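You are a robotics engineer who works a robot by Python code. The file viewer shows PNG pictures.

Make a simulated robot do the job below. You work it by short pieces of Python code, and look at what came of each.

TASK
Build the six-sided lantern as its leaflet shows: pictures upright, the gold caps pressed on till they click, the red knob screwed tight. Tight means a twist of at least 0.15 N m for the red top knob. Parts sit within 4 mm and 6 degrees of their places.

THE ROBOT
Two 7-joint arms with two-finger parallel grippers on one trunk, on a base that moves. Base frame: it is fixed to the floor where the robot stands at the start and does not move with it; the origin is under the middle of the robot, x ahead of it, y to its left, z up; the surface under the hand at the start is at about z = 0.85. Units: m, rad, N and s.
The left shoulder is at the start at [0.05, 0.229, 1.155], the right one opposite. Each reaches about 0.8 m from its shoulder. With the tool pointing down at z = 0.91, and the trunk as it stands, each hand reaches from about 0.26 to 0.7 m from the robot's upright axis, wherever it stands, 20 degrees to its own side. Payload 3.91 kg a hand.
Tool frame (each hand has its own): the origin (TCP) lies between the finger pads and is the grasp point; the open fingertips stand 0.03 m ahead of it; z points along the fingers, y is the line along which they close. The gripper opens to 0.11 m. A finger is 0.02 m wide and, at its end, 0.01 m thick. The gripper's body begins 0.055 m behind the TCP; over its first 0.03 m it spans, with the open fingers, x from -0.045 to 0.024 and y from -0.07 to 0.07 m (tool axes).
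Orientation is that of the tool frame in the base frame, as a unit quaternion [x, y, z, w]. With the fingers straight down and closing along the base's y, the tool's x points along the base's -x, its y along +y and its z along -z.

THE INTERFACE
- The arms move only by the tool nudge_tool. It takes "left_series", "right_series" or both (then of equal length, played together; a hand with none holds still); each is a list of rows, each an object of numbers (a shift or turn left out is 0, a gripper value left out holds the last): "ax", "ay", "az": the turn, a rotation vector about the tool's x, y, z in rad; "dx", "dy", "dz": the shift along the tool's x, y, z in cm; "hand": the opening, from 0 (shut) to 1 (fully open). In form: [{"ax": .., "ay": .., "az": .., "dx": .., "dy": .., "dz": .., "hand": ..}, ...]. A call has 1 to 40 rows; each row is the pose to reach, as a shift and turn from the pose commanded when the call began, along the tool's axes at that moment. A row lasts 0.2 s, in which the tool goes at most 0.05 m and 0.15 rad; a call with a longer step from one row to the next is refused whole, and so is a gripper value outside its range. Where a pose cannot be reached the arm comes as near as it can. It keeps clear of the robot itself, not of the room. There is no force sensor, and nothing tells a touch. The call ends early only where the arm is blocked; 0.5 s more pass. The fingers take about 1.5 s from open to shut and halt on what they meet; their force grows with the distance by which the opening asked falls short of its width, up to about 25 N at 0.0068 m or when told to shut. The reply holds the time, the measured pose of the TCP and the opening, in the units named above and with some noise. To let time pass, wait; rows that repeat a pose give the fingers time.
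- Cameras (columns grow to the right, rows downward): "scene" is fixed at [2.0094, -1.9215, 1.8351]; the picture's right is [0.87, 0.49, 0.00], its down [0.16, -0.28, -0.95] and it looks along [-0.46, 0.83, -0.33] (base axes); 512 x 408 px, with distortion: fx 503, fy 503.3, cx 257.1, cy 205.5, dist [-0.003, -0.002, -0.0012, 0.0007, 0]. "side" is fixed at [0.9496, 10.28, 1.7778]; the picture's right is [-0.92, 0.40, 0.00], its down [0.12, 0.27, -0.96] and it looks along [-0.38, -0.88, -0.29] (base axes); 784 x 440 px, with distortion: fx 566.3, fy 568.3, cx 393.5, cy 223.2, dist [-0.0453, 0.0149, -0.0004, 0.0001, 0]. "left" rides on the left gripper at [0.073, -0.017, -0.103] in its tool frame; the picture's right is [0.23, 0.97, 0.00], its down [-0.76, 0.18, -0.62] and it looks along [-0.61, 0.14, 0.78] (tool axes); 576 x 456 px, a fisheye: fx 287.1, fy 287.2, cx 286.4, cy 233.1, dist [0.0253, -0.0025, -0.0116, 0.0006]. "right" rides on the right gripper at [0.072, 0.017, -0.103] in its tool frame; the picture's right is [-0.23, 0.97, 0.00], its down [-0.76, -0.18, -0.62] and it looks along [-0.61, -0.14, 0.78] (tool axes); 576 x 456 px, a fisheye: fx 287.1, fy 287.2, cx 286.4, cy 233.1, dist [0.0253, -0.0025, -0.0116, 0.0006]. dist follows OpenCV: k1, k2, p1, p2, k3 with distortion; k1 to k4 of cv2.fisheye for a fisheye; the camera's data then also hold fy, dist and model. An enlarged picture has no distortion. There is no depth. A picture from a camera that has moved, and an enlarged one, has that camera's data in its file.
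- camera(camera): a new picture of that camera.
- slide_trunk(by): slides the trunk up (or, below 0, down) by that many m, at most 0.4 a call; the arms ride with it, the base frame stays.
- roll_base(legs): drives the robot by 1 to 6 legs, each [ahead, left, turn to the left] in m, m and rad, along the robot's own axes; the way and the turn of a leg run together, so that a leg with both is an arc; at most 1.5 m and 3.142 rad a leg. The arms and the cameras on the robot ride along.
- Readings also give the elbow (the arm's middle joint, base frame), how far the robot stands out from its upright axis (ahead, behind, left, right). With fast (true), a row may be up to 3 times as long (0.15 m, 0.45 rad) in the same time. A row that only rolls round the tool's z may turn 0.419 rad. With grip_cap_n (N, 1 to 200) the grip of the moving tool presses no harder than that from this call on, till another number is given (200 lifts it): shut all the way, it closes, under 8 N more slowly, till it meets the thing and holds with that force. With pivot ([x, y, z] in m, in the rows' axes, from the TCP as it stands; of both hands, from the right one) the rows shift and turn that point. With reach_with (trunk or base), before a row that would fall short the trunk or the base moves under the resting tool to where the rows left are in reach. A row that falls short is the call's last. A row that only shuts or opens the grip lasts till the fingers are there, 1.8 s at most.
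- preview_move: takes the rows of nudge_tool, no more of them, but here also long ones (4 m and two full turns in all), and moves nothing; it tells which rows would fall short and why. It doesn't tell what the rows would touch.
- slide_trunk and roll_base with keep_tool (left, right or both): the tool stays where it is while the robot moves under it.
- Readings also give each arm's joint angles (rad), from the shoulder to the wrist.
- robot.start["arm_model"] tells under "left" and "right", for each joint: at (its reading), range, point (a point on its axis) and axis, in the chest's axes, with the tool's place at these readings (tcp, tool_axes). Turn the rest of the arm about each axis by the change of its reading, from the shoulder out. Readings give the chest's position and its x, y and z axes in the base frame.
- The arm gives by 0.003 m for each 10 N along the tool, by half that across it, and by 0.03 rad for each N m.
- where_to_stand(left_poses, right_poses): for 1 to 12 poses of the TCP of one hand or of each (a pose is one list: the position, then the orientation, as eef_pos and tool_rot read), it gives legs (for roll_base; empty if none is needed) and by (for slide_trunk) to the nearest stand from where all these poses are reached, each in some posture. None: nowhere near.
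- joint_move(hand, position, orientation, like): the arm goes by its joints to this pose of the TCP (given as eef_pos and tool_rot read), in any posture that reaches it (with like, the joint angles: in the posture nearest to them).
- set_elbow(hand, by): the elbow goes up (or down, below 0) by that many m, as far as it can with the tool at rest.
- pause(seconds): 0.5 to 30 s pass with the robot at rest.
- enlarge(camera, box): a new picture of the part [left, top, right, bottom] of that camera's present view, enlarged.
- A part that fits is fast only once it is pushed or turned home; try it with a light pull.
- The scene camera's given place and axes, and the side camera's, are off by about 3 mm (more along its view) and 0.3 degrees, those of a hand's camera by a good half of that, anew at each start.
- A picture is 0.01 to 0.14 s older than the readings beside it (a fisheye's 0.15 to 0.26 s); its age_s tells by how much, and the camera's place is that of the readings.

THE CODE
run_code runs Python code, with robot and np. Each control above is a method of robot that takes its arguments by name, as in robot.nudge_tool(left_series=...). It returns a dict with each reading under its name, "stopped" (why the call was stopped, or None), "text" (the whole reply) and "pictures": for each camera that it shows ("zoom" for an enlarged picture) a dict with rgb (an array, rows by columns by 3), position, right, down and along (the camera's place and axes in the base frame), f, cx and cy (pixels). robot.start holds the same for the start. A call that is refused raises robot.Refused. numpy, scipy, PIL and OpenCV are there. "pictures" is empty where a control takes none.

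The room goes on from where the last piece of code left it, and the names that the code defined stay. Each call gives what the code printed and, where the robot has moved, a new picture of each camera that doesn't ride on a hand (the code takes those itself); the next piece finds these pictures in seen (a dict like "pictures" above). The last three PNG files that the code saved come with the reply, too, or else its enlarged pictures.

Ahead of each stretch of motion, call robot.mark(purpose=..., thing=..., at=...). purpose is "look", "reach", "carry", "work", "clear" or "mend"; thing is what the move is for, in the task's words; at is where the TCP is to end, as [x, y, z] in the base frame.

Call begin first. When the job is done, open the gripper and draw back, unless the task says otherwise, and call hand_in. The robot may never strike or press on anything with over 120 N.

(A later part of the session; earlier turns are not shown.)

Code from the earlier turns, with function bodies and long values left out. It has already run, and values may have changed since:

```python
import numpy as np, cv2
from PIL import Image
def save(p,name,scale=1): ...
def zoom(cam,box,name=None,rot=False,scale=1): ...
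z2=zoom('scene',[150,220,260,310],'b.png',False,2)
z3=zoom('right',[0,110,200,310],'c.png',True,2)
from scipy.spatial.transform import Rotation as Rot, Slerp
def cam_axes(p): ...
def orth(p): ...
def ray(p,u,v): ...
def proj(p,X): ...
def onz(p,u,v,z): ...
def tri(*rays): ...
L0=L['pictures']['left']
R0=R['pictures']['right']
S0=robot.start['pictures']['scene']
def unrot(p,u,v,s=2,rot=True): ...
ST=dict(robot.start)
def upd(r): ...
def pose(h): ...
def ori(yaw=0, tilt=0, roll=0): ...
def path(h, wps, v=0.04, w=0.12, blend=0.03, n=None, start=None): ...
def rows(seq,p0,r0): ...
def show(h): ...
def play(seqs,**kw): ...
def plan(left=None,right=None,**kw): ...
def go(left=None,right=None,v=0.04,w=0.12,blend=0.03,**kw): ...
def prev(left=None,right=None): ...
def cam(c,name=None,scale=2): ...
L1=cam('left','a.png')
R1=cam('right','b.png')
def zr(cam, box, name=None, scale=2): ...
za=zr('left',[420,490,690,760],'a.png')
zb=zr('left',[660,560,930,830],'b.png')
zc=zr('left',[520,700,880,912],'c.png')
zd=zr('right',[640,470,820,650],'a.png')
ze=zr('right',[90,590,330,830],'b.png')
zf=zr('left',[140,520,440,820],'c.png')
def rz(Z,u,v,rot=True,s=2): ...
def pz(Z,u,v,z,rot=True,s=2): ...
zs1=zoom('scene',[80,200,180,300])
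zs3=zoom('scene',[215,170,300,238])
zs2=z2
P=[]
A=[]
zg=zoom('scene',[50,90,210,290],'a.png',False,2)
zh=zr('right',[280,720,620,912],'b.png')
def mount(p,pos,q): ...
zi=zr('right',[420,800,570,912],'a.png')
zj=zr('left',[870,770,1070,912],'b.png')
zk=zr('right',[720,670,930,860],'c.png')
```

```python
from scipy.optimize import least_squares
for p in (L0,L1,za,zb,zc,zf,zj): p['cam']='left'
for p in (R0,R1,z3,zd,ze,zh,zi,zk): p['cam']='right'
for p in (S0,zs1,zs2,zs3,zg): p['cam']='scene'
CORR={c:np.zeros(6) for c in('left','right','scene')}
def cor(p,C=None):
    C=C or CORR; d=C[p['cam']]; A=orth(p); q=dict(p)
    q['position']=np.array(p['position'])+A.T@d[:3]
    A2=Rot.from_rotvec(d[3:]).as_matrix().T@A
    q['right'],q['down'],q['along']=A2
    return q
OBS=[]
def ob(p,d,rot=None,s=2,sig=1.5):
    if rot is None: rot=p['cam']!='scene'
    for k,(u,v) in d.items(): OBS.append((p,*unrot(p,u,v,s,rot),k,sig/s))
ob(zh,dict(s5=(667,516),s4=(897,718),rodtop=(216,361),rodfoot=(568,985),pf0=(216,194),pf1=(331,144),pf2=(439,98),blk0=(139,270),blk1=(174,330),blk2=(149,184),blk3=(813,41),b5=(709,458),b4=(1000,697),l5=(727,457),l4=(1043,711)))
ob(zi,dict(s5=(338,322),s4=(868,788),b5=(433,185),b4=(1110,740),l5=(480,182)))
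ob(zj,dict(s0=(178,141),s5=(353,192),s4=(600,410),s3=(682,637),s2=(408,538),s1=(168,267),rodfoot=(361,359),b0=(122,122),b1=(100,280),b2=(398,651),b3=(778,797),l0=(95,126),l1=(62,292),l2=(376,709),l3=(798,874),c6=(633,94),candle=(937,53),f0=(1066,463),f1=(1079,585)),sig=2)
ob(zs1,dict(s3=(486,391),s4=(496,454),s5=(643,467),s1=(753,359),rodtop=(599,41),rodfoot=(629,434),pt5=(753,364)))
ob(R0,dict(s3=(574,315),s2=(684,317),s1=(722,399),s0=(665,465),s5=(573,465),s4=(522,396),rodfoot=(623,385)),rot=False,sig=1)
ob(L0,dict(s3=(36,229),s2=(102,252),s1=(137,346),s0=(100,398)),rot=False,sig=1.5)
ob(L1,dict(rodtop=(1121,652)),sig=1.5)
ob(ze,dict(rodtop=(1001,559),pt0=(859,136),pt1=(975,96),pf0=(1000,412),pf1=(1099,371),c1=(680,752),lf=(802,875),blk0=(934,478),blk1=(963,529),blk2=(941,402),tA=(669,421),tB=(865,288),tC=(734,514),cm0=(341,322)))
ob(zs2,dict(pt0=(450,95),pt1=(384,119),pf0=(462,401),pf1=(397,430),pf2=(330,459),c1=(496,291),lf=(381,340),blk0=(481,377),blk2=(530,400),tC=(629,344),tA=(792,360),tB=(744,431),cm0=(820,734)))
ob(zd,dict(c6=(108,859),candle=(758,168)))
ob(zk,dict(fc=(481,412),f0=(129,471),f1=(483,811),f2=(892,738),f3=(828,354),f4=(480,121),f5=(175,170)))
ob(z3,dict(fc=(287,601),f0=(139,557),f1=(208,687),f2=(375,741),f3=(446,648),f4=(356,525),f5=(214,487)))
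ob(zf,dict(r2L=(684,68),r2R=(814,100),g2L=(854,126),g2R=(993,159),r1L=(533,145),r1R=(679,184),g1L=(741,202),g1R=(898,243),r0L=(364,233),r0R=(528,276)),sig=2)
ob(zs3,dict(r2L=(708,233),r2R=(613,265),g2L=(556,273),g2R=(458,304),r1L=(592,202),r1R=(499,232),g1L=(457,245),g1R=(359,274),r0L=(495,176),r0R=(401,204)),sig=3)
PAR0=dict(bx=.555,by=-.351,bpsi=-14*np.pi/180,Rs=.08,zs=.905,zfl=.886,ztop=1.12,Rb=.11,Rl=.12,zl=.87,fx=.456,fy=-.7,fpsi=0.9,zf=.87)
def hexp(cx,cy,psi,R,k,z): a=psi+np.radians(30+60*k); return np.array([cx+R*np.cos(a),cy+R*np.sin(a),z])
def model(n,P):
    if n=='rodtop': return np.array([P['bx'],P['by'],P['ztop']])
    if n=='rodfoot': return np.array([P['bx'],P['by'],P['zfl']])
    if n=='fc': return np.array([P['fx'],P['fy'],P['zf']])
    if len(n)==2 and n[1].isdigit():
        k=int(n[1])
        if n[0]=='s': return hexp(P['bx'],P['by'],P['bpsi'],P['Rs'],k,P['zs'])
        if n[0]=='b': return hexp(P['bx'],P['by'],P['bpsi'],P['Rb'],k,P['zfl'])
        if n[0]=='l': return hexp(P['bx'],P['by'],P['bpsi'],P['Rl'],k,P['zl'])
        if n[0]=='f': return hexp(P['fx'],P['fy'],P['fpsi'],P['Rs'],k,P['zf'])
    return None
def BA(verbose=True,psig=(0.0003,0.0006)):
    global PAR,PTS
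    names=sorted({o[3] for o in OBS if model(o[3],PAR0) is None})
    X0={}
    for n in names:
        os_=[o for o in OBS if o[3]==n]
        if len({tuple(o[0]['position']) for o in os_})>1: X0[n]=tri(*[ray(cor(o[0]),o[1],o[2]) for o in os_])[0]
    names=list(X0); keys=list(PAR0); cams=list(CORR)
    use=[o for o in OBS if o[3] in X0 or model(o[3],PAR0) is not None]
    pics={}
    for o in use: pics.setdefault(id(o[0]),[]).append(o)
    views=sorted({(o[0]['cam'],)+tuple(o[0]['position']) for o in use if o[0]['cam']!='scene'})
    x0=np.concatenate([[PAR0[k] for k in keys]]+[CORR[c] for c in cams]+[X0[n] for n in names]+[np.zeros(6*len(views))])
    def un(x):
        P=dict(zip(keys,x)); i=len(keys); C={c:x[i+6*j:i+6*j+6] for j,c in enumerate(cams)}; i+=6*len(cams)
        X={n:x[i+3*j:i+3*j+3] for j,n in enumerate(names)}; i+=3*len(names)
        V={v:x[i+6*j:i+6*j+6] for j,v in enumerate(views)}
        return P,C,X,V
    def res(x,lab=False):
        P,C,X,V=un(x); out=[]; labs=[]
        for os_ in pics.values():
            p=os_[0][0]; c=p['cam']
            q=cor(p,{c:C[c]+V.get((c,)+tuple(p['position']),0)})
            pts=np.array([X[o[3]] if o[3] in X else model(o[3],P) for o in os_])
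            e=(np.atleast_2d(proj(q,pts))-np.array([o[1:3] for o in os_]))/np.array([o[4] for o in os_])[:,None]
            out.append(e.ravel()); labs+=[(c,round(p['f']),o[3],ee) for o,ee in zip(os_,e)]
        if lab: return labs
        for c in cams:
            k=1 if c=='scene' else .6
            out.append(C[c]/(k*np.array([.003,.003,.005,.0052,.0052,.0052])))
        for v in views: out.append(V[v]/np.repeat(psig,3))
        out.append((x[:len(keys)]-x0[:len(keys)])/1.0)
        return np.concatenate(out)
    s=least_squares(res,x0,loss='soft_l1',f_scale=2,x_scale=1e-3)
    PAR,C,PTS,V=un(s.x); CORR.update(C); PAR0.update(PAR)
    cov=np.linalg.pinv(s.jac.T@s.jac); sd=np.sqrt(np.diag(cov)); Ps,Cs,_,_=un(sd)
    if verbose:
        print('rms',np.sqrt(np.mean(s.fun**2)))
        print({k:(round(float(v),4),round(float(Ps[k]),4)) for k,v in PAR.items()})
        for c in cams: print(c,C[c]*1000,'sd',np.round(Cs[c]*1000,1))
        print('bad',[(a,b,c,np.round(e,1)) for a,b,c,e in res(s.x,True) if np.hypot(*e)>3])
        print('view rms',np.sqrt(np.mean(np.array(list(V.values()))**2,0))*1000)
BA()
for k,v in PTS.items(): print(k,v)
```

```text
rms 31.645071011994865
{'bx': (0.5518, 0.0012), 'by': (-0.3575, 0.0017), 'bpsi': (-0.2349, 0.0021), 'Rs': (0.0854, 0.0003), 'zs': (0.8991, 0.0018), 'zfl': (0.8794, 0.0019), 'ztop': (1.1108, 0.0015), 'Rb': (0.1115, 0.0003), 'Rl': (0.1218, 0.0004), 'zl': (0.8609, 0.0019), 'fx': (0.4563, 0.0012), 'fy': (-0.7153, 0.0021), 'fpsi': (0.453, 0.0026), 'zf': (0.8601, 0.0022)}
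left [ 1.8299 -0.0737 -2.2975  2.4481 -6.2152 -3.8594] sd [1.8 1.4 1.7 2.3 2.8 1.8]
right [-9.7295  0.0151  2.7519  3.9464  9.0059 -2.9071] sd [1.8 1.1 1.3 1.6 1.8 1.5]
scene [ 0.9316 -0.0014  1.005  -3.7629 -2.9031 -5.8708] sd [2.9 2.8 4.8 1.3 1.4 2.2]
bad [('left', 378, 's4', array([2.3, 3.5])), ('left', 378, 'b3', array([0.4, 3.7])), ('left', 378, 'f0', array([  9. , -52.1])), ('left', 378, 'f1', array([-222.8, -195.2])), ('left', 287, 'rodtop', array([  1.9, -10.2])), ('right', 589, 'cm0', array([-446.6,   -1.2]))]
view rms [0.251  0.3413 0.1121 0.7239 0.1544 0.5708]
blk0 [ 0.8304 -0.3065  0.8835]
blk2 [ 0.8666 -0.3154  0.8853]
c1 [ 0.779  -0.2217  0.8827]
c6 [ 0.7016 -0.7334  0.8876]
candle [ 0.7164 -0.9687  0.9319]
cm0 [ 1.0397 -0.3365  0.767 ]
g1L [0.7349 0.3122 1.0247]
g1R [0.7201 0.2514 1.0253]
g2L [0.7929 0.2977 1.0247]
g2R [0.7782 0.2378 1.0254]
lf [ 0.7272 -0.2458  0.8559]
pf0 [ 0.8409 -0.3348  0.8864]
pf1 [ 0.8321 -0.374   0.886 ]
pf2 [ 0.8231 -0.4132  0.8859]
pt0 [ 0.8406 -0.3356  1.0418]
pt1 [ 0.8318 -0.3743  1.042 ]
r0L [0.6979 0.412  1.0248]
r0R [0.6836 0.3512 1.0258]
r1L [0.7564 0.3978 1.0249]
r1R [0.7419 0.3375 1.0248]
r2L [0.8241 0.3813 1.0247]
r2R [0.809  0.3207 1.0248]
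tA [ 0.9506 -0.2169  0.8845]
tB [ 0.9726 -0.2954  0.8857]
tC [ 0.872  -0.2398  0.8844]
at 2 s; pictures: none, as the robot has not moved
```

```python
OBS=[o for o in OBS if not(o[3]=='cm0' or (o[0] is zj and o[3] in('f0','f1')) or (o[0] is L1))]
ob(zj,dict(f5=(1066,463),f0=(1079,585)),sig=3)
for c in CORR: CORR[c]=np.zeros(6)
BA()
print(proj(cor(L1),model('rodtop',PAR)), unrot(L1,1121,652))
zl=zr('left',[1040,620,1152,760],'a.png',1); zl['cam']='left'
```

```text
rms 0.732229858141839
{'bx': (0.5534, 0.0012), 'by': (-0.3549, 0.0015), 'bpsi': (-0.2375, 0.002), 'Rs': (0.0853, 0.0002), 'zs': (0.9001, 0.0018), 'zfl': (0.8801, 0.0018), 'ztop': (1.1127, 0.0015), 'Rb': (0.1116, 0.0003), 'Rl': (0.1215, 0.0004), 'zl': (0.8621, 0.0019), 'fx': (0.4554, 0.0012), 'fy': (-0.7113, 0.0019), 'fpsi': (0.4533, 0.0024), 'zf': (0.8639, 0.002)}
left [-0.3247  0.5788 -4.6377 -0.8624  2.2954 -2.2866] sd [1.5 1.4 1.6 2.2 2.1 1.4]
right [-5.7839  1.9032  0.8616  5.2144  5.8774 -1.9242] sd [1.6 1.1 1.2 1.6 1.7 1.5]
scene [ 0.8897 -0.2112 -1.8236 -3.5518 -1.1649 -3.3969] sd [2.8 2.8 4.8 1.3 1.4 2.1]
bad []
view rms [0.3774 0.3111 0.0631 0.7675 0.3281 0.6956]
[ 16.1411 122.4463] (14.75, 129.25)
at 2 s; pictures: a.png
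```

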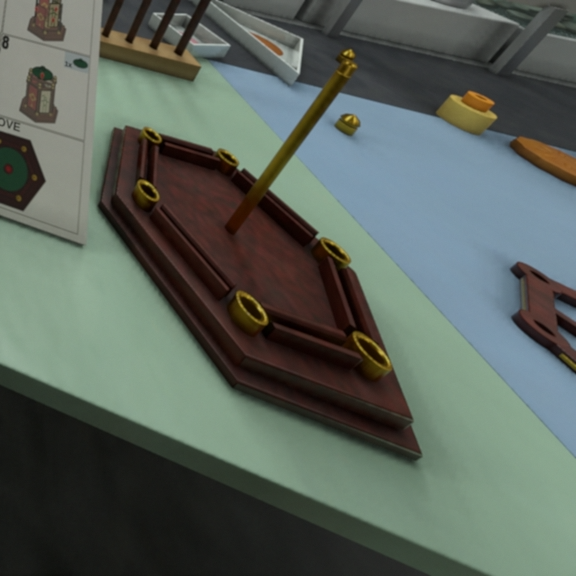

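```python
zm=zr('right',[150,380,420,650],'a.png'); zn=zr('right',[730,290,990,550],'b.png'); zm['cam']=zn['cam']='right'
zo=zoom('scene',[92,108,136,152],'c.png',False,2); zo['cam']='scene'
r=robot.pause(seconds=0.5); print(r['right_eef_pos'],r['right_tool_rot'],r['left_eef_pos'],r['robot x, y, heading'])
p=cam('right'); print(p['position'],p['along'],p['right'],R1['position'],R1['along'],R1['right'])
p=cam('left'); print(p['position'],p['along'],p['right'],L1['position'],L1['along'],L1['right'])
```

```text
[0.4399, -0.4489, 1.2704] [0.236, 0.941, -0.058, 0.235] [0.4605, 0.091, 1.2603] [0.0025, 0.0004, -0.001]
[ 0.3491 -0.3825  1.3269] [ 0.7299 -0.5505 -0.4052] [0.6362 0.7639 0.1081] [ 0.3493 -0.3816  1.3269] [ 0.7315 -0.5508 -0.4018] [0.6355 0.7644 0.1089]
[0.3404 0.0977 1.3033] [ 0.9539 -0.0554 -0.2949] [ 0.0179  0.9916 -0.1286] [0.3406 0.0978 1.3034] [ 0.9541 -0.0561 -0.2941] [ 0.0186  0.9915 -0.1289]
at 3 s; pictures: scene, side, a.png, b.png, c.png
```

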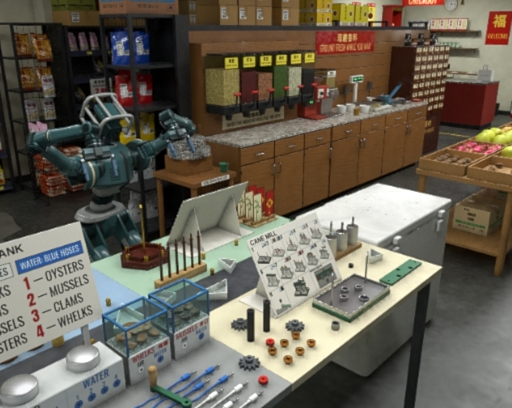

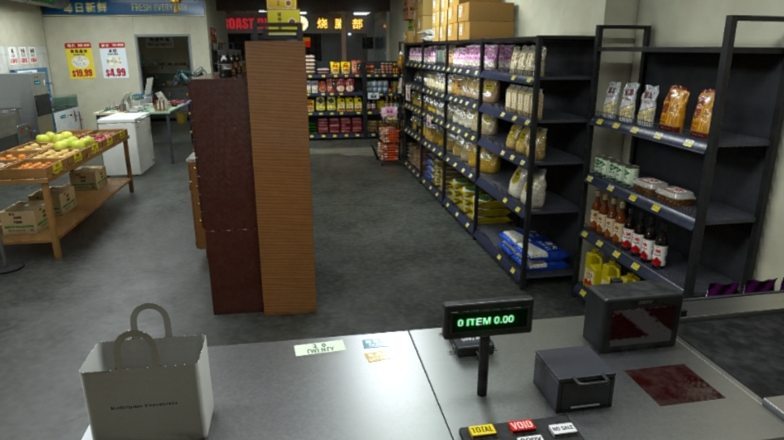

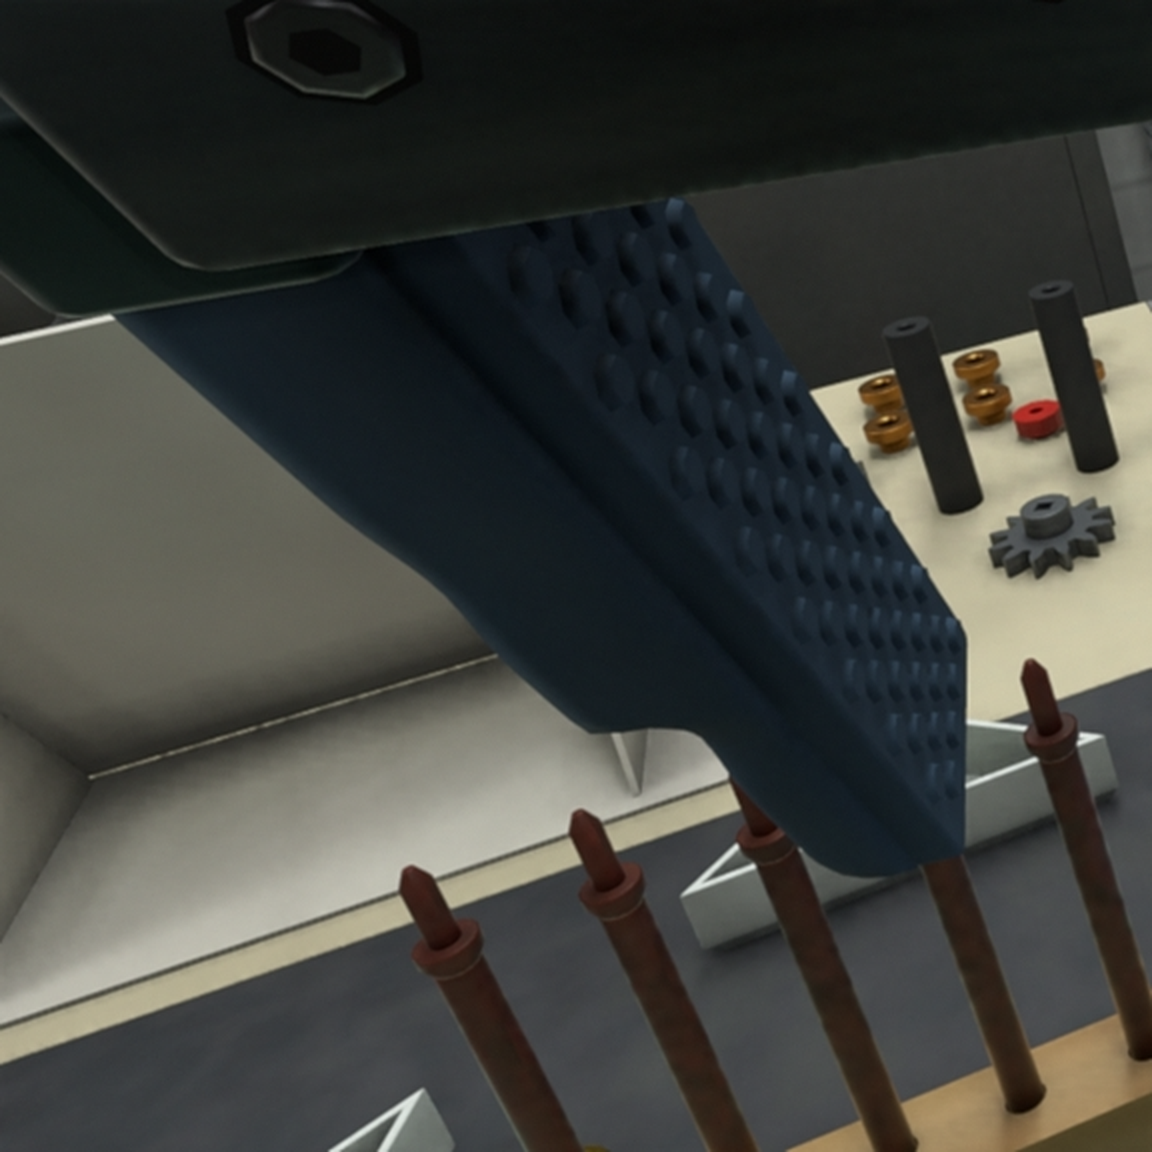

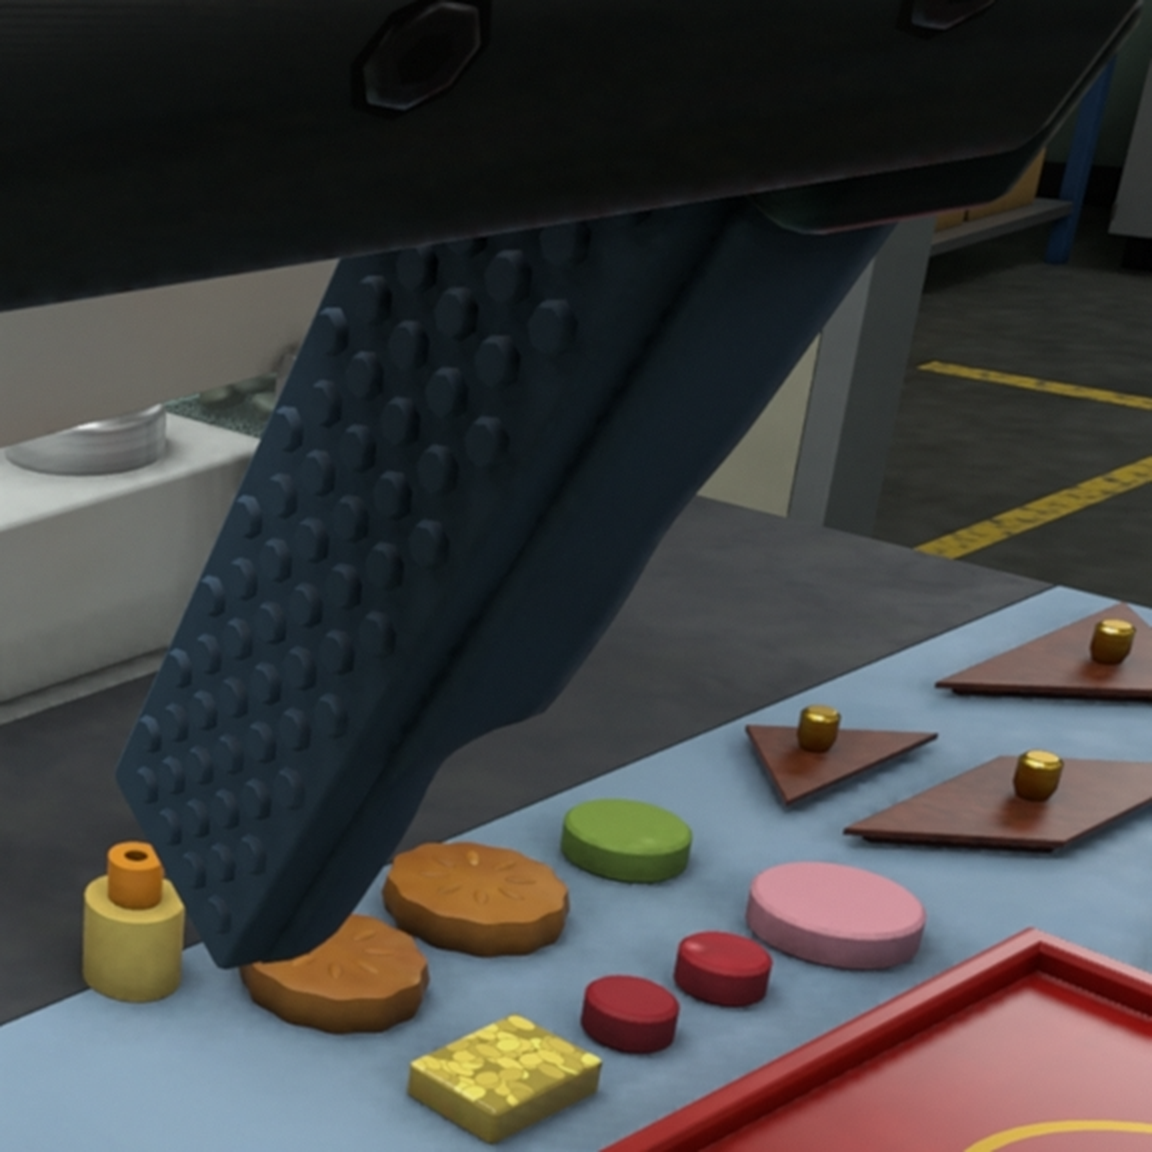

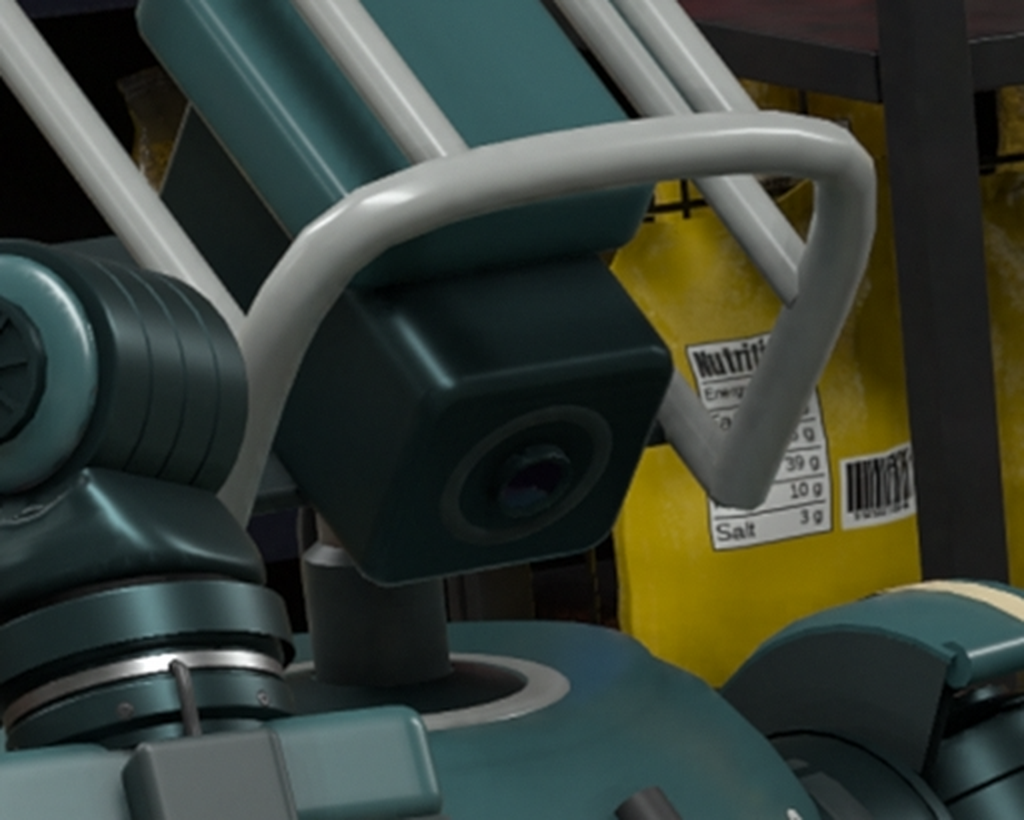

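```python
ze2=zr('right',[90,590,330,830]); zk2=zr('right',[720,670,930,860]); zf2=zr('left',[140,520,440,820])
def gray(p): return cv2.cvtColor(np.asarray(p['rgb']).astype(np.uint8),cv2.COLOR_RGB2GRAY).astype(np.float32)
for a,b,X in((ze,ze2,PTS['pf0']),(zk,zk2,model('fc',PAR)),(zf,zf2,PTS['g1L'])):
    print(cv2.phaseCorrelate(gray(a),gray(b)),proj(b,X)-proj(a,X),a['f'])
Rm=Rot.from_quat(r['right_tool_rot'])
print(mount(ze2,r['right_eef_pos'],r['right_tool_rot']))
print(r['right_joint angles'],ST['right_joint angles'])
zo=zoom('scene',[72,112,136,176],'c.png',False,2); zo['cam']='scene'
```

```text
((1.206566884745996, -6.981976671468033), 0.6756319690633703) [1.5112 2.1467] 589.3
((-3.3798830123187145, -5.277986638555319), 0.6882844769660338) [4.0456 3.8123] 941.8
((0.054988602668174735, -0.86816548226858), 0.9516829037923872) [-0.7427  0.8651] 627.1
(array([ 0.0718,  0.0158, -0.1022]), array([[-0.2273,  0.9738,  0.0004],
       [-0.7614, -0.1774, -0.6236],
       [-0.6072, -0.142 ,  0.7818]]))
[-0.038, 2.262, 0.36, 1.587, -1.176, 1.428, -2.421] [-0.035, 2.26, 0.358, 1.59, -1.18, 1.426, -2.417]
at 3 s; pictures: c.png
```

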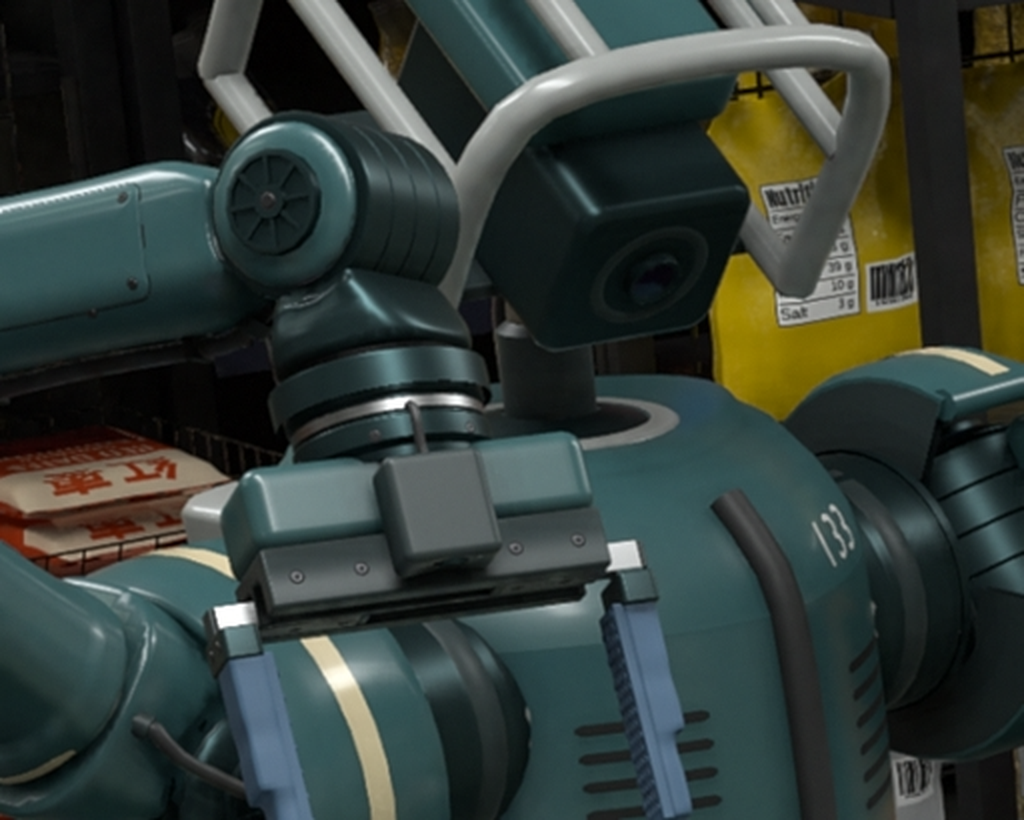

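```python
def match(pa,pb,u,v,half=22,search=18):
    A=gray(pa); B=gray(pb); pad=half+search+2
    A=cv2.copyMakeBorder(A,pad,pad,pad,pad,cv2.BORDER_REPLICATE); B=cv2.copyMakeBorder(B,pad,pad,pad,pad,cv2.BORDER_REPLICATE)
    T=cv2.getRectSubPix(A,(2*half+1,2*half+1),(u+pad,v+pad)); W=cv2.getRectSubPix(B,(2*(half+search)+1,)*2,(u+pad,v+pad))
    C=cv2.matchTemplate(W,T,cv2.TM_CCOEFF_NORMED); j,i=np.unravel_index(C.argmax(),C.shape)
    def sub(a,b,c): return 0.5*(a-c)/(a-2*b+c)
    di=sub(*C[j,i-1:i+2]) if 0<i<C.shape[1]-1 else 0; dj=sub(*C[j-1:j+2,i]) if 0<j<C.shape[0]-1 else 0
    return u+i-search+di,v+j-search+dj,C.max()
boxes={'ze':('right',[90,590,330,830]),'zd':('right',[640,470,820,650]),'zf':('left',[140,520,440,820]),'zh':('right',[280,720,620,912]),'zi':('right',[420,800,570,912]),'zj':('left',[870,770,1070,912]),'zk':('right',[720,670,930,860])}
NEW={}
for n,(c,b) in boxes.items():
    old=globals()[n]; new=zr(c,b); new['cam']=c; NEW[n]=new; sh=[]
    for i,o in enumerate(OBS):
        if o[0] is old:
            u,v,sc=match(old,new,o[1],o[2]); OBS[i]=(new,u,v,o[3],o[4]); sh.append((round(u-o[1],1),round(v-o[2],1),round(float(sc),2)))
    print(n,np.array(sh).mean(0),np.array(sh).std(0),np.array(sh)[:,2].min())
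for c in CORR: CORR[c]=np.zeros(6)
BA()
for k,v in PTS.items(): print(k,v)
Image.new('RGB',(8,8)).save('a.png')
```

```text
ze [ 1.2769 -6.9923  0.9938] [0.6623 1.2536 0.0049] 0.99
zd [-0.15  -8.35   0.955] [0.45  0.95  0.035] 0.92
zf [ 0.03  -0.84   0.999] [0.0781 0.1281 0.003 ] 0.99
zh [-0.1867 -7.6333  0.9933] [1.2225 1.0743 0.006 ] 0.98
zi [ -2.88  -17.26    0.978] [1.2968 0.4716 0.0214] 0.94
zj [-2.1368 -1.6158  0.9974] [0.9959 0.8216 0.0044] 0.99
zk [-3.3286 -5.2714  0.9986] [1.2302 0.9129 0.0035] 0.99
rms 0.5939770016185754
{'bx': (0.5545, 0.0011), 'by': (-0.3529, 0.0013), 'bpsi': (-0.2378, 0.0018), 'Rs': (0.0851, 0.0002), 'zs': (0.8994, 0.0017), 'zfl': (0.8794, 0.0017), 'ztop': (1.1121, 0.0014), 'Rb': (0.1113, 0.0003), 'Rl': (0.1212, 0.0004), 'zl': (0.8612, 0.0018), 'fx': (0.4564, 0.001), 'fy': (-0.7086, 0.0017), 'fpsi': (0.4532, 0.0022), 'zf': (0.8634, 0.0019)}
left [ 0.344   0.3872 -1.9972 -2.1335  2.2076 -1.0788] sd [1.5 1.3 1.4 2.2 2.  1.3]
right [-1.8432  0.0145  1.6648 -1.4249  3.741   0.8487] sd [1.3 1.  1.1 1.4 1.5 1.3]
scene [ 0.3835  0.4954 -0.1584 -3.7883 -0.0816 -1.6936] sd [2.8 2.8 4.6 1.3 1.3 2. ]
bad [('left', 378, 'rodfoot', array([ 2.3, -1.9]))]
view rms [0.1263 0.0301 0.0846 0.0883 0.2882 0.2764]
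blk0 [ 0.8331 -0.3023  0.883 ]
blk2 [ 0.8694 -0.3114  0.8848]
c1 [ 0.7821 -0.2172  0.8824]
c6 [ 0.7106 -0.737   0.8777]
candle [ 0.7325 -0.9903  0.9145]
g1L [0.7395 0.3187 1.0229]
g1R [0.7246 0.2568 1.0235]
g2L [0.7977 0.3042 1.0231]
g2R [0.783  0.2433 1.024 ]
lf [ 0.73   -0.241   0.8555]
pf0 [ 0.8436 -0.3308  0.8859]
pf1 [ 0.8345 -0.3699  0.8855]
pf2 [ 0.8253 -0.4092  0.8854]
pt0 [ 0.8437 -0.3317  1.0416]
pt1 [ 0.8347 -0.3704  1.0418]
r0L [0.702  0.4206 1.0226]
r0R [0.6877 0.3585 1.0235]
r1L [0.7609 0.4061 1.0231]
r1R [0.7465 0.3445 1.0229]
r2L [0.8289 0.3892 1.0233]
r2R [0.8138 0.3276 1.0234]
tA [ 0.9538 -0.2131  0.8836]
tB [ 0.9757 -0.2921  0.8848]
tC [ 0.875  -0.2357  0.8837]
at 3 s; pictures: a.png
```

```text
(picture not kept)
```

```python
PSI=PAR['bpsi']; PSD=np.degrees(PSI); N_=np.array([np.cos(PSI),np.sin(PSI),0]); T_=np.array([-np.sin(PSI),np.cos(PSI),0]); UP=np.array([0,0,1.])
def ab(p): p=np.array(p); return np.array([p@N_,p@T_,p[2]])
def W(a,b,z): return a*N_+b*T_+z*UP
def cpz(Z,u,v,z,s=2): return onz(cor(Z),*unrot(Z,u,v,s,Z['cam']!='scene'),z)
def crz(Z,u,v,s=2): return ray(cor(Z),*unrot(Z,u,v,s,Z['cam']!='scene'))
def via(old,new,u,v):
    a=match(old,new,*unrot(old,u,v)); return a[:2]
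ZT=0.852
def g(n,u,v,z): return onz(cor(NEW[n]),*via(globals()[n],NEW[n],u,v),z)
ZC=0.882
IT=dict(knob=g('ze',492,333,ZT),candle=g('zd',752,377,ZT),c5=g('zd',277,170,ZC),c6=g('zd',108,859,ZC),c4=g('zf',313,727,ZC),c1=PTS['c1'],c2=cpz(zs2,576,432,ZC),c3=cpz(zs2,796,171,ZC),roof=cpz(zs3,929,604,0.89),lantern=model('rodtop',PAR),frame=model('fc',PAR),post0=PTS['pt0'],r0=PTS['r0L'],g2=PTS['g2R'],lf=PTS['lf'])
for k,v in IT.items(): print(k,v,ab(v))
print('edge',ab(onz(cor(R0),300,105,ZT)),ab(onz(cor(L0),460,250,ZT)))
print('cream corner',ab(onz(cor(S0),442,265,ZT)),ab(onz(cor(S0),293,385,ZT)))
print('freezer',[ab(onz(cor(S0),u,v,0.88)) for u,v in((450,200),(375,183),(310,213),(385,243))])
print('leg',ab(onz(cor(R0),457,92,0.0)),ab(onz(cor(R0),68,100,0.0)),ab(onz(cor(L0),353,127,0)))
def P7(p,r): return [float(x) for x in np.r_[p,r.as_quat()]]
for tl in (0,30,50,70):
  for yw in (0,30):
    for h in('left','right'):
        r=robot.where_to_stand(**{h+'_poses':[P7(IT['knob']+[0,0,0.03],ori(PSD+yw,tl,180))]}); print(tl,yw,h,r['text'])
```

```text
knob [ 1.1414 -0.1234  0.852 ] [1.1384 0.1489 0.852 ]
candle [ 0.7349 -0.9932  0.852 ] [ 0.9481 -0.7921  0.852 ]
c5 [ 0.857  -0.9575  0.882 ] [ 1.0584 -0.7287  0.882 ]
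c6 [ 0.7074 -0.7334  0.882 ] [ 0.8602 -0.5462  0.882 ]
c4 [0.6426 0.4064 0.882 ] [0.5288 0.5463 0.882 ]
c1 [ 0.7821 -0.2172  0.8824] [ 0.8113 -0.0269  0.8824]
c2 [ 0.9045 -0.3259  0.882 ] [ 0.9558 -0.1037  0.882 ]
c3 [ 0.832  -0.0092  0.882 ] [0.8108 0.1871 0.882 ]
roof [0.9684 0.3329 0.89  ] [0.8627 0.5517 0.89  ]
lantern [ 0.5545 -0.3529  1.1121] [ 0.622  -0.2123  1.1121]
frame [ 0.4564 -0.7086  0.8634] [ 0.6104 -0.5812  0.8634]
post0 [ 0.8437 -0.3317  1.0416] [ 0.8981 -0.1236  1.0416]
r0 [0.702  0.4206 1.0226] [0.5832 0.5741 1.0226]
g2 [0.783  0.2433 1.024 ] [0.7036 0.4208 1.024 ]
lf [ 0.73   -0.241   0.8555] [ 0.7662 -0.0623  0.8555]
edge [ 0.4763 -0.2352  0.852 ] [0.4777 0.6214 0.852 ]
cream corner [1.6397 0.6476 0.852 ] [ 1.6576 -0.4258  0.852 ]
freezer [array([1.3242, 1.4749, 0.88  ]), array([0.8142, 1.4831, 0.88  ]), array([0.8491, 0.7262, 0.88  ]), array([1.362 , 0.6356, 0.88  ])]
leg [ 0.5303  0.5777 -0.    ] [ 0.5307 -1.4021  0.    ] [0.5286 0.568  0.    ]
0 0 left legs: None
by: None
0 0 right legs: None
by: None
0 30 left legs: None
by: None
0 30 right legs: None
by: None
30 0 left legs: [[0.3, -0.075, 0.0], [0.0, 0.0, -1.571]]
by: -0.2
30 0 right legs: [[0.3, 0.075, 0.0], [0.0, 0.0, 1.047]]
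by: -0.1
30 30 left legs: [[0.3, -0.075, 0.0], [0.0, 0.0, -1.571]]
by: -0.2
30 30 right legs: [[0.3, -0.075, 0.0], [0.0, 0.0, 1.047]]
by: -0.2
50 0 left legs: [[0.3, 0.075, 0.0], [0.0, 0.0, -1.571]]
by: -0.1
50 0 right legs: [[0.3, 0.075, 0.0], [0.0, 0.0, 1.047]]
by: -0.1
50 30 left legs: [[0.3, 0.0, 0.0], [0.0, 0.0, -1.571]]
by: -0.2
50 30 right legs: [[0.3, 0.0, 0.0], [0.0, 0.0, 1.047]]
by: -0.2
70 0 left legs: [[0.3, 0.075, 0.0], [0.0, 0.0, -1.047]]
by: -0.2
70 0 right legs: [[0.3, 0.075, 0.0], [0.0, 0.0, 1.047]]
by: -0.1
70 30 left legs: [[0.3, 0.0, 0.0], [0.0, 0.0, -1.571]]
by: -0.2
70 30 right legs: [[0.3, 0.075, 0.0], [0.0, 0.0, 1.047]]
by: -0.1
at 3 s; pictures: scene, side
```

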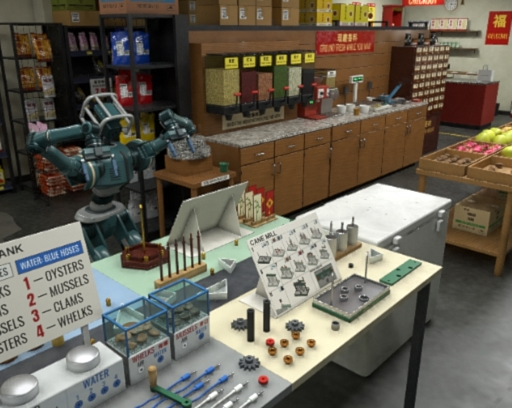

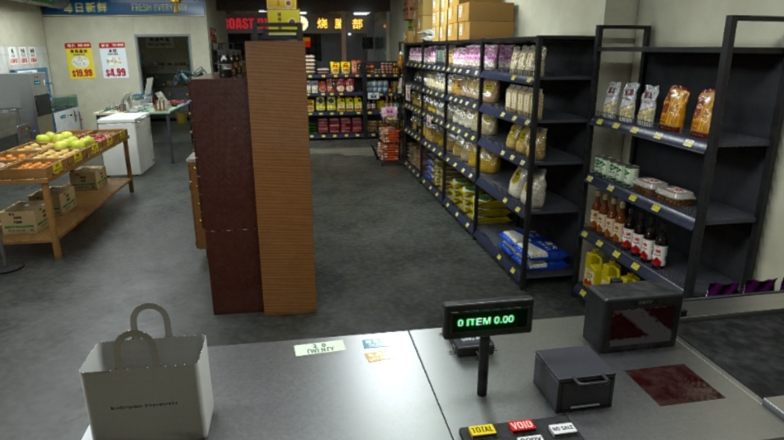

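```python
AM=robot.start['arm_model']
def fk(h,q):
    m=AM[h]; Rm=np.eye(3); t=np.zeros(3); pts=[]; axs=[]
    for i in range(7):
        a=np.array(m['axis'][i]); a=a/np.linalg.norm(a); p=np.array(m['point'][i])
        pts.append(Rm@p+t); axs.append(Rm@a)
        Ri=Rot.from_rotvec(a*(q[i]-m['at'][i])).as_matrix()
        t=t+Rm@(p-Ri@p); Rm=Rm@Ri
    return Rm@np.array(m['tcp'])+t,Rm@np.array(m['tool_axes']).T,np.array(pts),np.array(axs)
def chest(st):  # st=(a,b,heading deg rel. table,trunk dz)
    return W(st[0],st[1],1.154+st[3]),Rot.from_euler('z',PSD+st[2],degrees=True)
def cur_stand():
    x,y,hd=ST['robot x, y, heading']; c=ab(ST['chest position']); return (c[0],c[1],np.degrees(hd)-PSD,c[2]-1.154)
def ik(h,p,r,st,q0,iters=60):
    c,Rc=chest(st); p=Rc.inv().apply(np.array(p)-c); Rt=(Rc.inv()*r).as_matrix(); q=np.array(q0,float); rg=np.array(AM[h]['range']); lo,hi=rg[:,0]+.04,rg[:,1]-.04
    for i in range(iters):
        tp,Rm,pts,axs=fk(h,q); e=np.r_[p-tp,0.3*Rot.from_matrix(Rt@Rm.T).as_rotvec()]
        if np.linalg.norm(e)<2e-4: break
        J=np.vstack([np.cross(axs,tp-pts).T,0.3*axs.T]); act=np.ones(7)
        for _ in range(3):
            Ja=J*act; dq=Ja.T@np.linalg.solve(Ja@Ja.T+1e-4*np.eye(6),e)
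            bad=((q<=lo+1e-6)&(dq<0))|((q>=hi-1e-6)&(dq>0))
            if not bad.any(): break
            act[bad]=0
        dq*=min(1,0.3/max(np.abs(dq).max(),1e-9)); q=np.clip(q+dq,lo,hi)
    return q,np.linalg.norm(e),ab(c+Rc.apply(pts[3])),ab(c+Rc.apply(pts[5]))
def sim(h,wps,st,q0=None,verbose=True):
    q=np.array(ST[h+'_joint angles'] if q0 is None else q0,float)
    c,Rc=chest(st); tp,Rm,_,_=fk(h,q); s=(c+Rc.apply(tp),Rc*Rot.from_matrix(Rm)); 
    for wp in wps:
        worst=0
        for p,r,_ in path(h,[wp],start=s):
            q,e,el,wr=ik(h,p,r,st,q); worst=max(worst,e)
        s=(np.array(wp[0]),wp[1])
        if verbose: print(h,'to',np.round(ab(wp[0]),3),'err %.4f worst %.4f'%(e,worst),'q',np.round(q,2),'elb',np.round(el,2),'wr',np.round(wr,2))
    return q
def O(yaw=0,tilt=0,roll=0): return ori(PSD+yaw,tilt,roll)
print(cur_stand(), fk('right',ST['right_joint angles'])[0]+ST['chest position'],ST['right_eef_pos'])
cd=IT['candle']; LC=model('rodfoot',PAR)
for st in [(0.27,-0.42,0,0),(0.27,-0.35,0,0.0)]:
  for roll in (0,180):
    print(st,roll)
    wps=[(cd+[0,0,.2]-.1*N_,O(-10,50,roll/2)),(cd+[0,0,.12]-.05*N_,O(-10,50,roll)),(cd+[0,0,.03],O(-10,50,roll)),(cd+[0,0,.2]-.05*N_,O(0,50,roll)),(LC+[0,0,.28],O(50,50,roll)),(LC+[0,0,.03],O(50,50,roll))]
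    sim('right',wps,st)
```

```text
(np.float64(-7.363159166372448e-05), np.float64(-0.00012074099845978805), np.float64(13.566574959378347), np.float64(-9.999999999998899e-05)) [ 0.4394 -0.45    1.2686] [0.4402, -0.4488, 1.2699]
(0.27, -0.42, 0, 0) 0
right to [ 0.848 -0.792  1.052] err 0.0000 worst 0.0001 q [-0.65  2.28  0.37  1.83 -2.12  0.59 -1.72] elb [ 0.46 -0.88  1.31] wr [ 0.7  -0.77  1.17]
right to [ 0.898 -0.792  0.972] err 0.0002 worst 0.0002 q [-1.01  2.36  0.5   1.6  -2.32  0.5  -1.54] elb [ 0.52 -0.86  1.26] wr [ 0.75 -0.77  1.09]
right to [ 0.948 -0.792  0.882] err 0.0515 worst 0.0515 q [-1.11  2.53  0.31  1.46 -2.63  0.32 -1.06] elb [ 0.56 -0.82  1.25] wr [ 0.77 -0.78  1.04]
right to [ 0.898 -0.792  1.052] err 0.0002 worst 0.0436 q [-0.71  2.53  0.17  1.59 -1.73  0.17 -2.03] elb [ 0.5  -0.83  1.33] wr [ 0.75 -0.79  1.17]
right to [ 0.622 -0.212  1.159] err 0.1700 worst 0.1700 q [-1.11  2.53  1.56  2.28 -1.87  0.74 -2.09] elb [ 0.56 -0.81  1.27] wr [ 0.55 -0.51  1.26]
right to [ 0.622 -0.212  0.909] err 0.2313 worst 0.2313 q [-1.11  2.53  1.01  2.33 -2.45  0.4  -1.75] elb [ 0.56 -0.81  1.26] wr [ 0.54 -0.55  1.12]
(0.27, -0.42, 0, 0) 180
right to [ 0.848 -0.792  1.052] err 0.0000 worst 0.0001 q [-0.64  2.31  0.33  1.83 -2.12  0.56 -0.12] elb [ 0.46 -0.87  1.31] wr [ 0.7  -0.77  1.17]
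right to [ 0.898 -0.792  0.972] err 0.0001 worst 0.0001 q [-1.11  2.26  0.69  1.6  -2.3   0.59  1.44] elb [ 0.51 -0.88  1.23] wr [ 0.75 -0.77  1.09]
right to [ 0.948 -0.792  0.882] err 0.0515 worst 0.0515 q [-1.11  2.53  0.31  1.46 -2.63  0.32  2.08] elb [ 0.56 -0.82  1.25] wr [ 0.77 -0.78  1.04]
right to [ 0.898 -0.792  1.052] err 0.0002 worst 0.0436 q [-0.71  2.53  0.17  1.59 -1.73  0.17  1.11] elb [ 0.5  -0.83  1.33] wr [ 0.75 -0.79  1.17]
right to [ 0.622 -0.212  1.159] err 0.1700 worst 0.1700 q [-1.11  2.53  1.56  2.28 -1.87  0.74  1.05] elb [ 0.56 -0.81  1.27] wr [ 0.55 -0.51  1.26]
right to [ 0.622 -0.212  0.909] err 0.2313 worst 0.2313 q [-1.11  2.53  1.01  2.33 -2.45  0.4   1.39] elb [ 0.56 -0.81  1.26] wr [ 0.54 -0.55  1.12]
(0.27, -0.35, 0, 0.0) 0
right to [ 0.848 -0.792  1.052] err 0.0000 worst 0.0001 q [-0.61  2.14  0.31  1.72 -1.97  0.51 -2.04] elb [ 0.43 -0.84  1.28] wr [ 0.7  -0.77  1.17]
right to [ 0.898 -0.792  0.972] err 0.0000 worst 0.0000 q [-1.01  2.25  0.47  1.48 -2.17  0.37 -1.81] elb [ 0.5  -0.81  1.25] wr [ 0.75 -0.77  1.09]
right to [ 0.948 -0.792  0.882] err 0.0479 worst 0.0479 q [-1.11  2.53  0.18  1.34 -2.82  0.17 -0.84] elb [ 0.56 -0.76  1.25] wr [ 0.77 -0.76  1.04]
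right to [ 0.898 -0.792  1.052] err 0.0034 worst 0.0401 q [-0.71  2.53 -0.02  1.46 -2.82 -0.11 -0.93] elb [ 0.5  -0.76  1.33] wr [ 0.75 -0.79  1.17]
right to [ 0.622 -0.212  1.159] err 0.1121 worst 0.1121 q [-0.79  2.53  1.28  2.29 -1.79  0.59 -1.97] elb [ 0.55 -0.74  1.28] wr [ 0.55 -0.44  1.28]
right to [ 0.622 -0.212  0.909] err 0.1701 worst 0.1701 q [-1.11  2.53  0.92  2.41 -2.68  0.52 -1.57] elb [ 0.56 -0.75  1.26] wr [ 0.55 -0.48  1.11]
(0.27, -0.35, 0, 0.0) 180
right to [ 0.848 -0.792  1.052] err 0.0000 worst 0.0001 q [-0.58  2.19  0.25  1.72 -1.97  0.46 -0.42] elb [ 0.44 -0.83  1.3 ] wr [ 0.7  -0.77  1.17]
right to [ 0.898 -0.792  0.972] err 0.0001 worst 0.0002 q [-1.11  2.15  0.68  1.48 -2.15  0.47  1.17] elb [ 0.49 -0.83  1.22] wr [ 0.75 -0.77  1.09]
right to [ 0.948 -0.792  0.882] err 0.0479 worst 0.0479 q [-1.11  2.53  0.18  1.34 -2.82  0.17  2.31] elb [ 0.56 -0.76  1.25] wr [ 0.77 -0.76  1.04]
right to [ 0.898 -0.792  1.052] err 0.0034 worst 0.0401 q [-0.71  2.53 -0.02  1.46 -2.82 -0.11  2.21] elb [ 0.5  -0.76  1.33] wr [ 0.75 -0.79  1.17]
right to [ 0.622 -0.212  1.159] err 0.1124 worst 0.1124 q [-0.79  2.53  1.28  2.29 -1.79  0.59  1.17] elb [ 0.55 -0.74  1.28] wr [ 0.55 -0.44  1.28]
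right to [ 0.622 -0.212  0.909] err 0.1701 worst 0.1701 q [-1.11  2.53  0.92  2.41 -2.68  0.52  1.57] elb [ 0.56 -0.75  1.26] wr [ 0.55 -0.48  1.11]
at 3 s; pictures: none, as the robot has not moved
```

```python
rng=np.random.default_rng(0)
def margin(h,q):
    rg=np.array(AM[h]['range']); return np.minimum(q-rg[:,0],rg[:,1]-q)
def postures(h,p,r,st,n=40):
    rg=np.array(AM[h]['range']); out=[]
    for i in range(n):
        q,e,el,wr=ik(h,p,r,st,rg[:,0]+(rg[:,1]-rg[:,0])*(0.1+0.8*rng.random(7)),80)
        if e<5e-4: out.append((margin(h,q).min(),q,el))
    out.sort(key=lambda x:-x[0]); return out
st=(0.27,-0.40,0,0)
for roll in (0,180):
    print('roll',roll)
    for m,q,el in postures('right',cd+[0,0,.03],O(-10,50,roll),st,60)[:7]: print(round(m,2),np.round(q,2),np.round(el,2))
    print('lantern')
    for m,q,el in postures('right',LC+[0,0,.03],O(50,50,roll),st,60)[:7]: print(round(m,2),np.round(q,2),np.round(el,2))
```

```text
roll 0
1.17 [ 1.02  0.82 -1.13  1.2   0.65 -0.74  0.78] [ 0.52 -0.84  1.04]
1.16 [ 1.18  0.85 -1.41  1.2   0.71 -0.67  0.92] [ 0.52 -0.85  1.07]
0.96 [ 1.29  0.86 -1.6   1.2   0.74 -0.62  1.01] [ 0.53 -0.85  1.09]
0.95 [ 1.3   0.85 -1.62  1.2   0.74 -0.61  1.02] [ 0.53 -0.85  1.09]
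0.93 [ 0.69  0.53 -0.33  1.2   0.38 -0.94  0.31] [ 0.51 -0.78  0.96]
0.91 [ 0.69  0.51 -0.3   1.2   0.37 -0.95  0.29] [ 0.51 -0.77  0.95]
0.78 [ 1.39  0.85 -1.78  1.2   0.76 -0.57  1.1 ] [ 0.54 -0.85  1.11]
lantern
0.42 [ 0.95  0.02 -1.5   1.89  0.3  -1.25  0.94] [ 0.57 -0.62  0.97]
0.41 [ 0.81  0.   -1.39  1.89  0.24 -1.29  0.79] [ 0.55 -0.61  0.94]
0.4 [ 0.77 -0.   -1.36  1.89  0.22 -1.3   0.75] [ 0.54 -0.61  0.93]
0.39 [ 0.72 -0.02 -1.32  1.89  0.2  -1.31  0.7 ] [ 0.53 -0.6   0.92]
0.33 [ 0.56 -0.07 -1.2   1.89  0.12 -1.34  0.52] [ 0.49 -0.59  0.9 ]
0.33 [ 1.52 -0.07 -1.94  1.89  0.46 -1.02  1.56] [ 0.63 -0.59  1.13]
0.32 [ 1.56 -0.08 -1.97  1.89  0.46 -1.    1.6 ] [ 0.63 -0.58  1.14]
roll 180
0.83 [ 1.24  0.86 -1.52  1.2   0.73 -0.64 -2.17] [ 0.53 -0.85  1.08]
0.51 [ 0.89  0.76 -0.87  1.2   0.58 -0.8  -2.5 ] [ 0.51 -0.83  1.02]
0.48 [ 1.37  0.85 -1.74  1.2  -2.38  0.58  1.08] [ 0.53 -0.85  1.11]
0.46 [ 0.85  0.73 -0.78  1.2   0.56 -0.83 -2.54] [ 0.51 -0.83  1.01]
0.45 [ 0.84  0.73 -0.77  1.2   0.55 -0.83 -2.55] [ 0.51 -0.82  1.  ]
0.44 [ 1.22  0.85 -1.48  1.2  -2.42  0.65  0.95] [ 0.53 -0.85  1.08]
0.43 [ 0.83  0.71 -0.74  1.2   0.54 -0.84 -2.57] [ 0.51 -0.82  1.  ]
lantern
0.42 [ 1.1   0.02 -1.62  1.89  0.35 -1.2  -2.05] [ 0.6  -0.62  1.01]
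0.41 [ 0.86  0.01 -1.43  1.89  0.26 -1.28 -2.29] [ 0.56 -0.61  0.95]
0.41 [ 0.82  0.01 -1.4   1.89  0.24 -1.29 -2.34] [ 0.55 -0.61  0.94]
0.39 [ 1.32 -0.01 -1.79  1.89  0.42 -1.11 -1.81] [ 0.62 -0.61  1.07]
0.37 [ 1.41 -0.03 -1.85  1.89  0.44 -1.08 -1.72] [ 0.62 -0.6   1.1 ]
0.23 [ 1.74 -0.17 -2.09  1.89  0.48 -0.91 -1.32] [ 0.62 -0.56  1.19]
0.1 [ 0.32 -0.18 -1.03  1.89 -0.   -1.35 -2.9 ] [ 0.42 -0.56  0.87]
at 3 s; pictures: none, as the robot has not moved
```

```python
def leg_to(a,b,hd):
    x,y,th=ST['robot x, y, heading']; tgt=W(a,b,0); w=(PSI+np.radians(hd)-th+np.pi)%(2*np.pi)-np.pi
    d=Rot.from_euler('z',-th).apply(tgt-[x,y,0])[:2]
    V=np.eye(2) if abs(w)<1e-6 else np.array([[np.sin(w),-(1-np.cos(w))],[1-np.cos(w),np.sin(w)]])/w
    v=np.linalg.solve(V,d); return [float(v[0]),float(v[1]),float(w)]
def drive(a,b,hd,**kw):
    lg=leg_to(a,b,hd); r=upd(robot.roll_base(legs=[lg],**kw)); print('leg',np.round(lg,3),'stopped',r['stopped'],'stand',np.round(cur_stand(),3),ST['robot x, y, heading'],ST['stands out']); return r
st=(0.28,-0.40,0,0)
q=sim('left',[(W(0.55,0.03,1.27),O(-65,25,0))],st)
pre=cd+[0,0,.20]-.10*N_
q,e,el,wr=ik('right',pre,O(-10,55,180),st,[1.5,0.85,-1.74,1.4,0.76,-0.57,-2.05]); print(q,e,el)
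sim('right',[(cd+[0,0,.04],O(-10,55,180)),(cd+[0,0,.2]-.05*N_,O(0,55,180)),(LC+[0,0,.29],O(50,55,180)),(LC+[0,0,.04],O(50,55,180))],st,q)
qpre=q
robot.mark(purpose='reach',thing='lantern candle',at=[float(x) for x in pre])
r=drive(0.28,-0.40,0); print(r['text'])
```

```text
left to [0.55 0.03 1.27] err 0.1461 worst 0.1461 q [ 1.57  1.41 -0.42  2.05 -0.78  1.97 -2.96] elb [0.39 0.13 1.17] wr [ 0.48 -0.    1.42]
[ 1.709   1.2796 -1.7106  1.8913  0.8066 -0.9378 -2.0762] 6.037252443353197e-07 [ 0.4374 -0.9202  1.1661]
right to [ 0.948 -0.792  0.892] err 0.0002 worst 0.0002 q [ 1.38  0.91 -1.78  1.31  0.53 -0.57 -1.83] elb [ 0.53 -0.86  1.11] wr [ 0.79 -0.77  1.  ]
right to [ 0.898 -0.792  1.052] err 0.0002 worst 0.0002 q [ 1.78  1.18 -1.82  1.65  1.04 -0.7  -2.38] elb [ 0.47 -0.91  1.18] wr [ 0.74 -0.79  1.16]
right to [ 0.622 -0.212  1.169] err 0.0001 worst 0.0001 q [ 2.03  0.03 -1.48  1.95  1.11 -1.1  -1.82] elb [ 0.61 -0.62  1.29] wr [ 0.52 -0.33  1.28]
right to [ 0.622 -0.212  0.919] err 0.0002 worst 0.0002 q [ 1.55 -0.08 -1.98  1.95  0.33 -1.06 -1.45] elb [ 0.64 -0.59  1.14] wr [ 0.52 -0.33  1.03]
leg [ 0.229 -0.432 -0.237] stopped None stand [ 0.285 -0.399  0.503  0.001] [0.1816, -0.4559, -0.229] [0.498, 0.295, 0.443, 0.533]
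t: 7.2
left_eef_pos: [0.6513, -0.4761, 1.2612]
left_tool_rot: [0.207, 0.931, -0.063, 0.293]
left_opening: 0.1101
left_joint angles: [2.133, 0.569, -1.386, 1.766, -1.527, 1.632, -2.112]
left_elbow: [0.5389, -0.1518, 1.3026]
right_eef_pos: [0.505, -0.9941, 1.2694]
right_tool_rot: [0.342, 0.908, -0.083, 0.227]
right_opening: 0.11
right_joint angles: [-0.038, 2.262, 0.36, 1.588, -1.176, 1.426, -2.421]
right_elbow: [0.1499, -0.9259, 1.3546]
trunk travel left (down, up): [-0.375, 0.128]
robot x, y, heading: [0.1816, -0.4559, -0.229]
stands out: [0.498, 0.295, 0.443, 0.533]
chest position: [0.1833, -0.4551, 1.1549]
chest axes: [[0.9731, -0.2303, 0.0], [0.2303, 0.9731, 0.0003], [0.0, -0.0003, 1.0]]
at 7 s; pictures: scene, side
```

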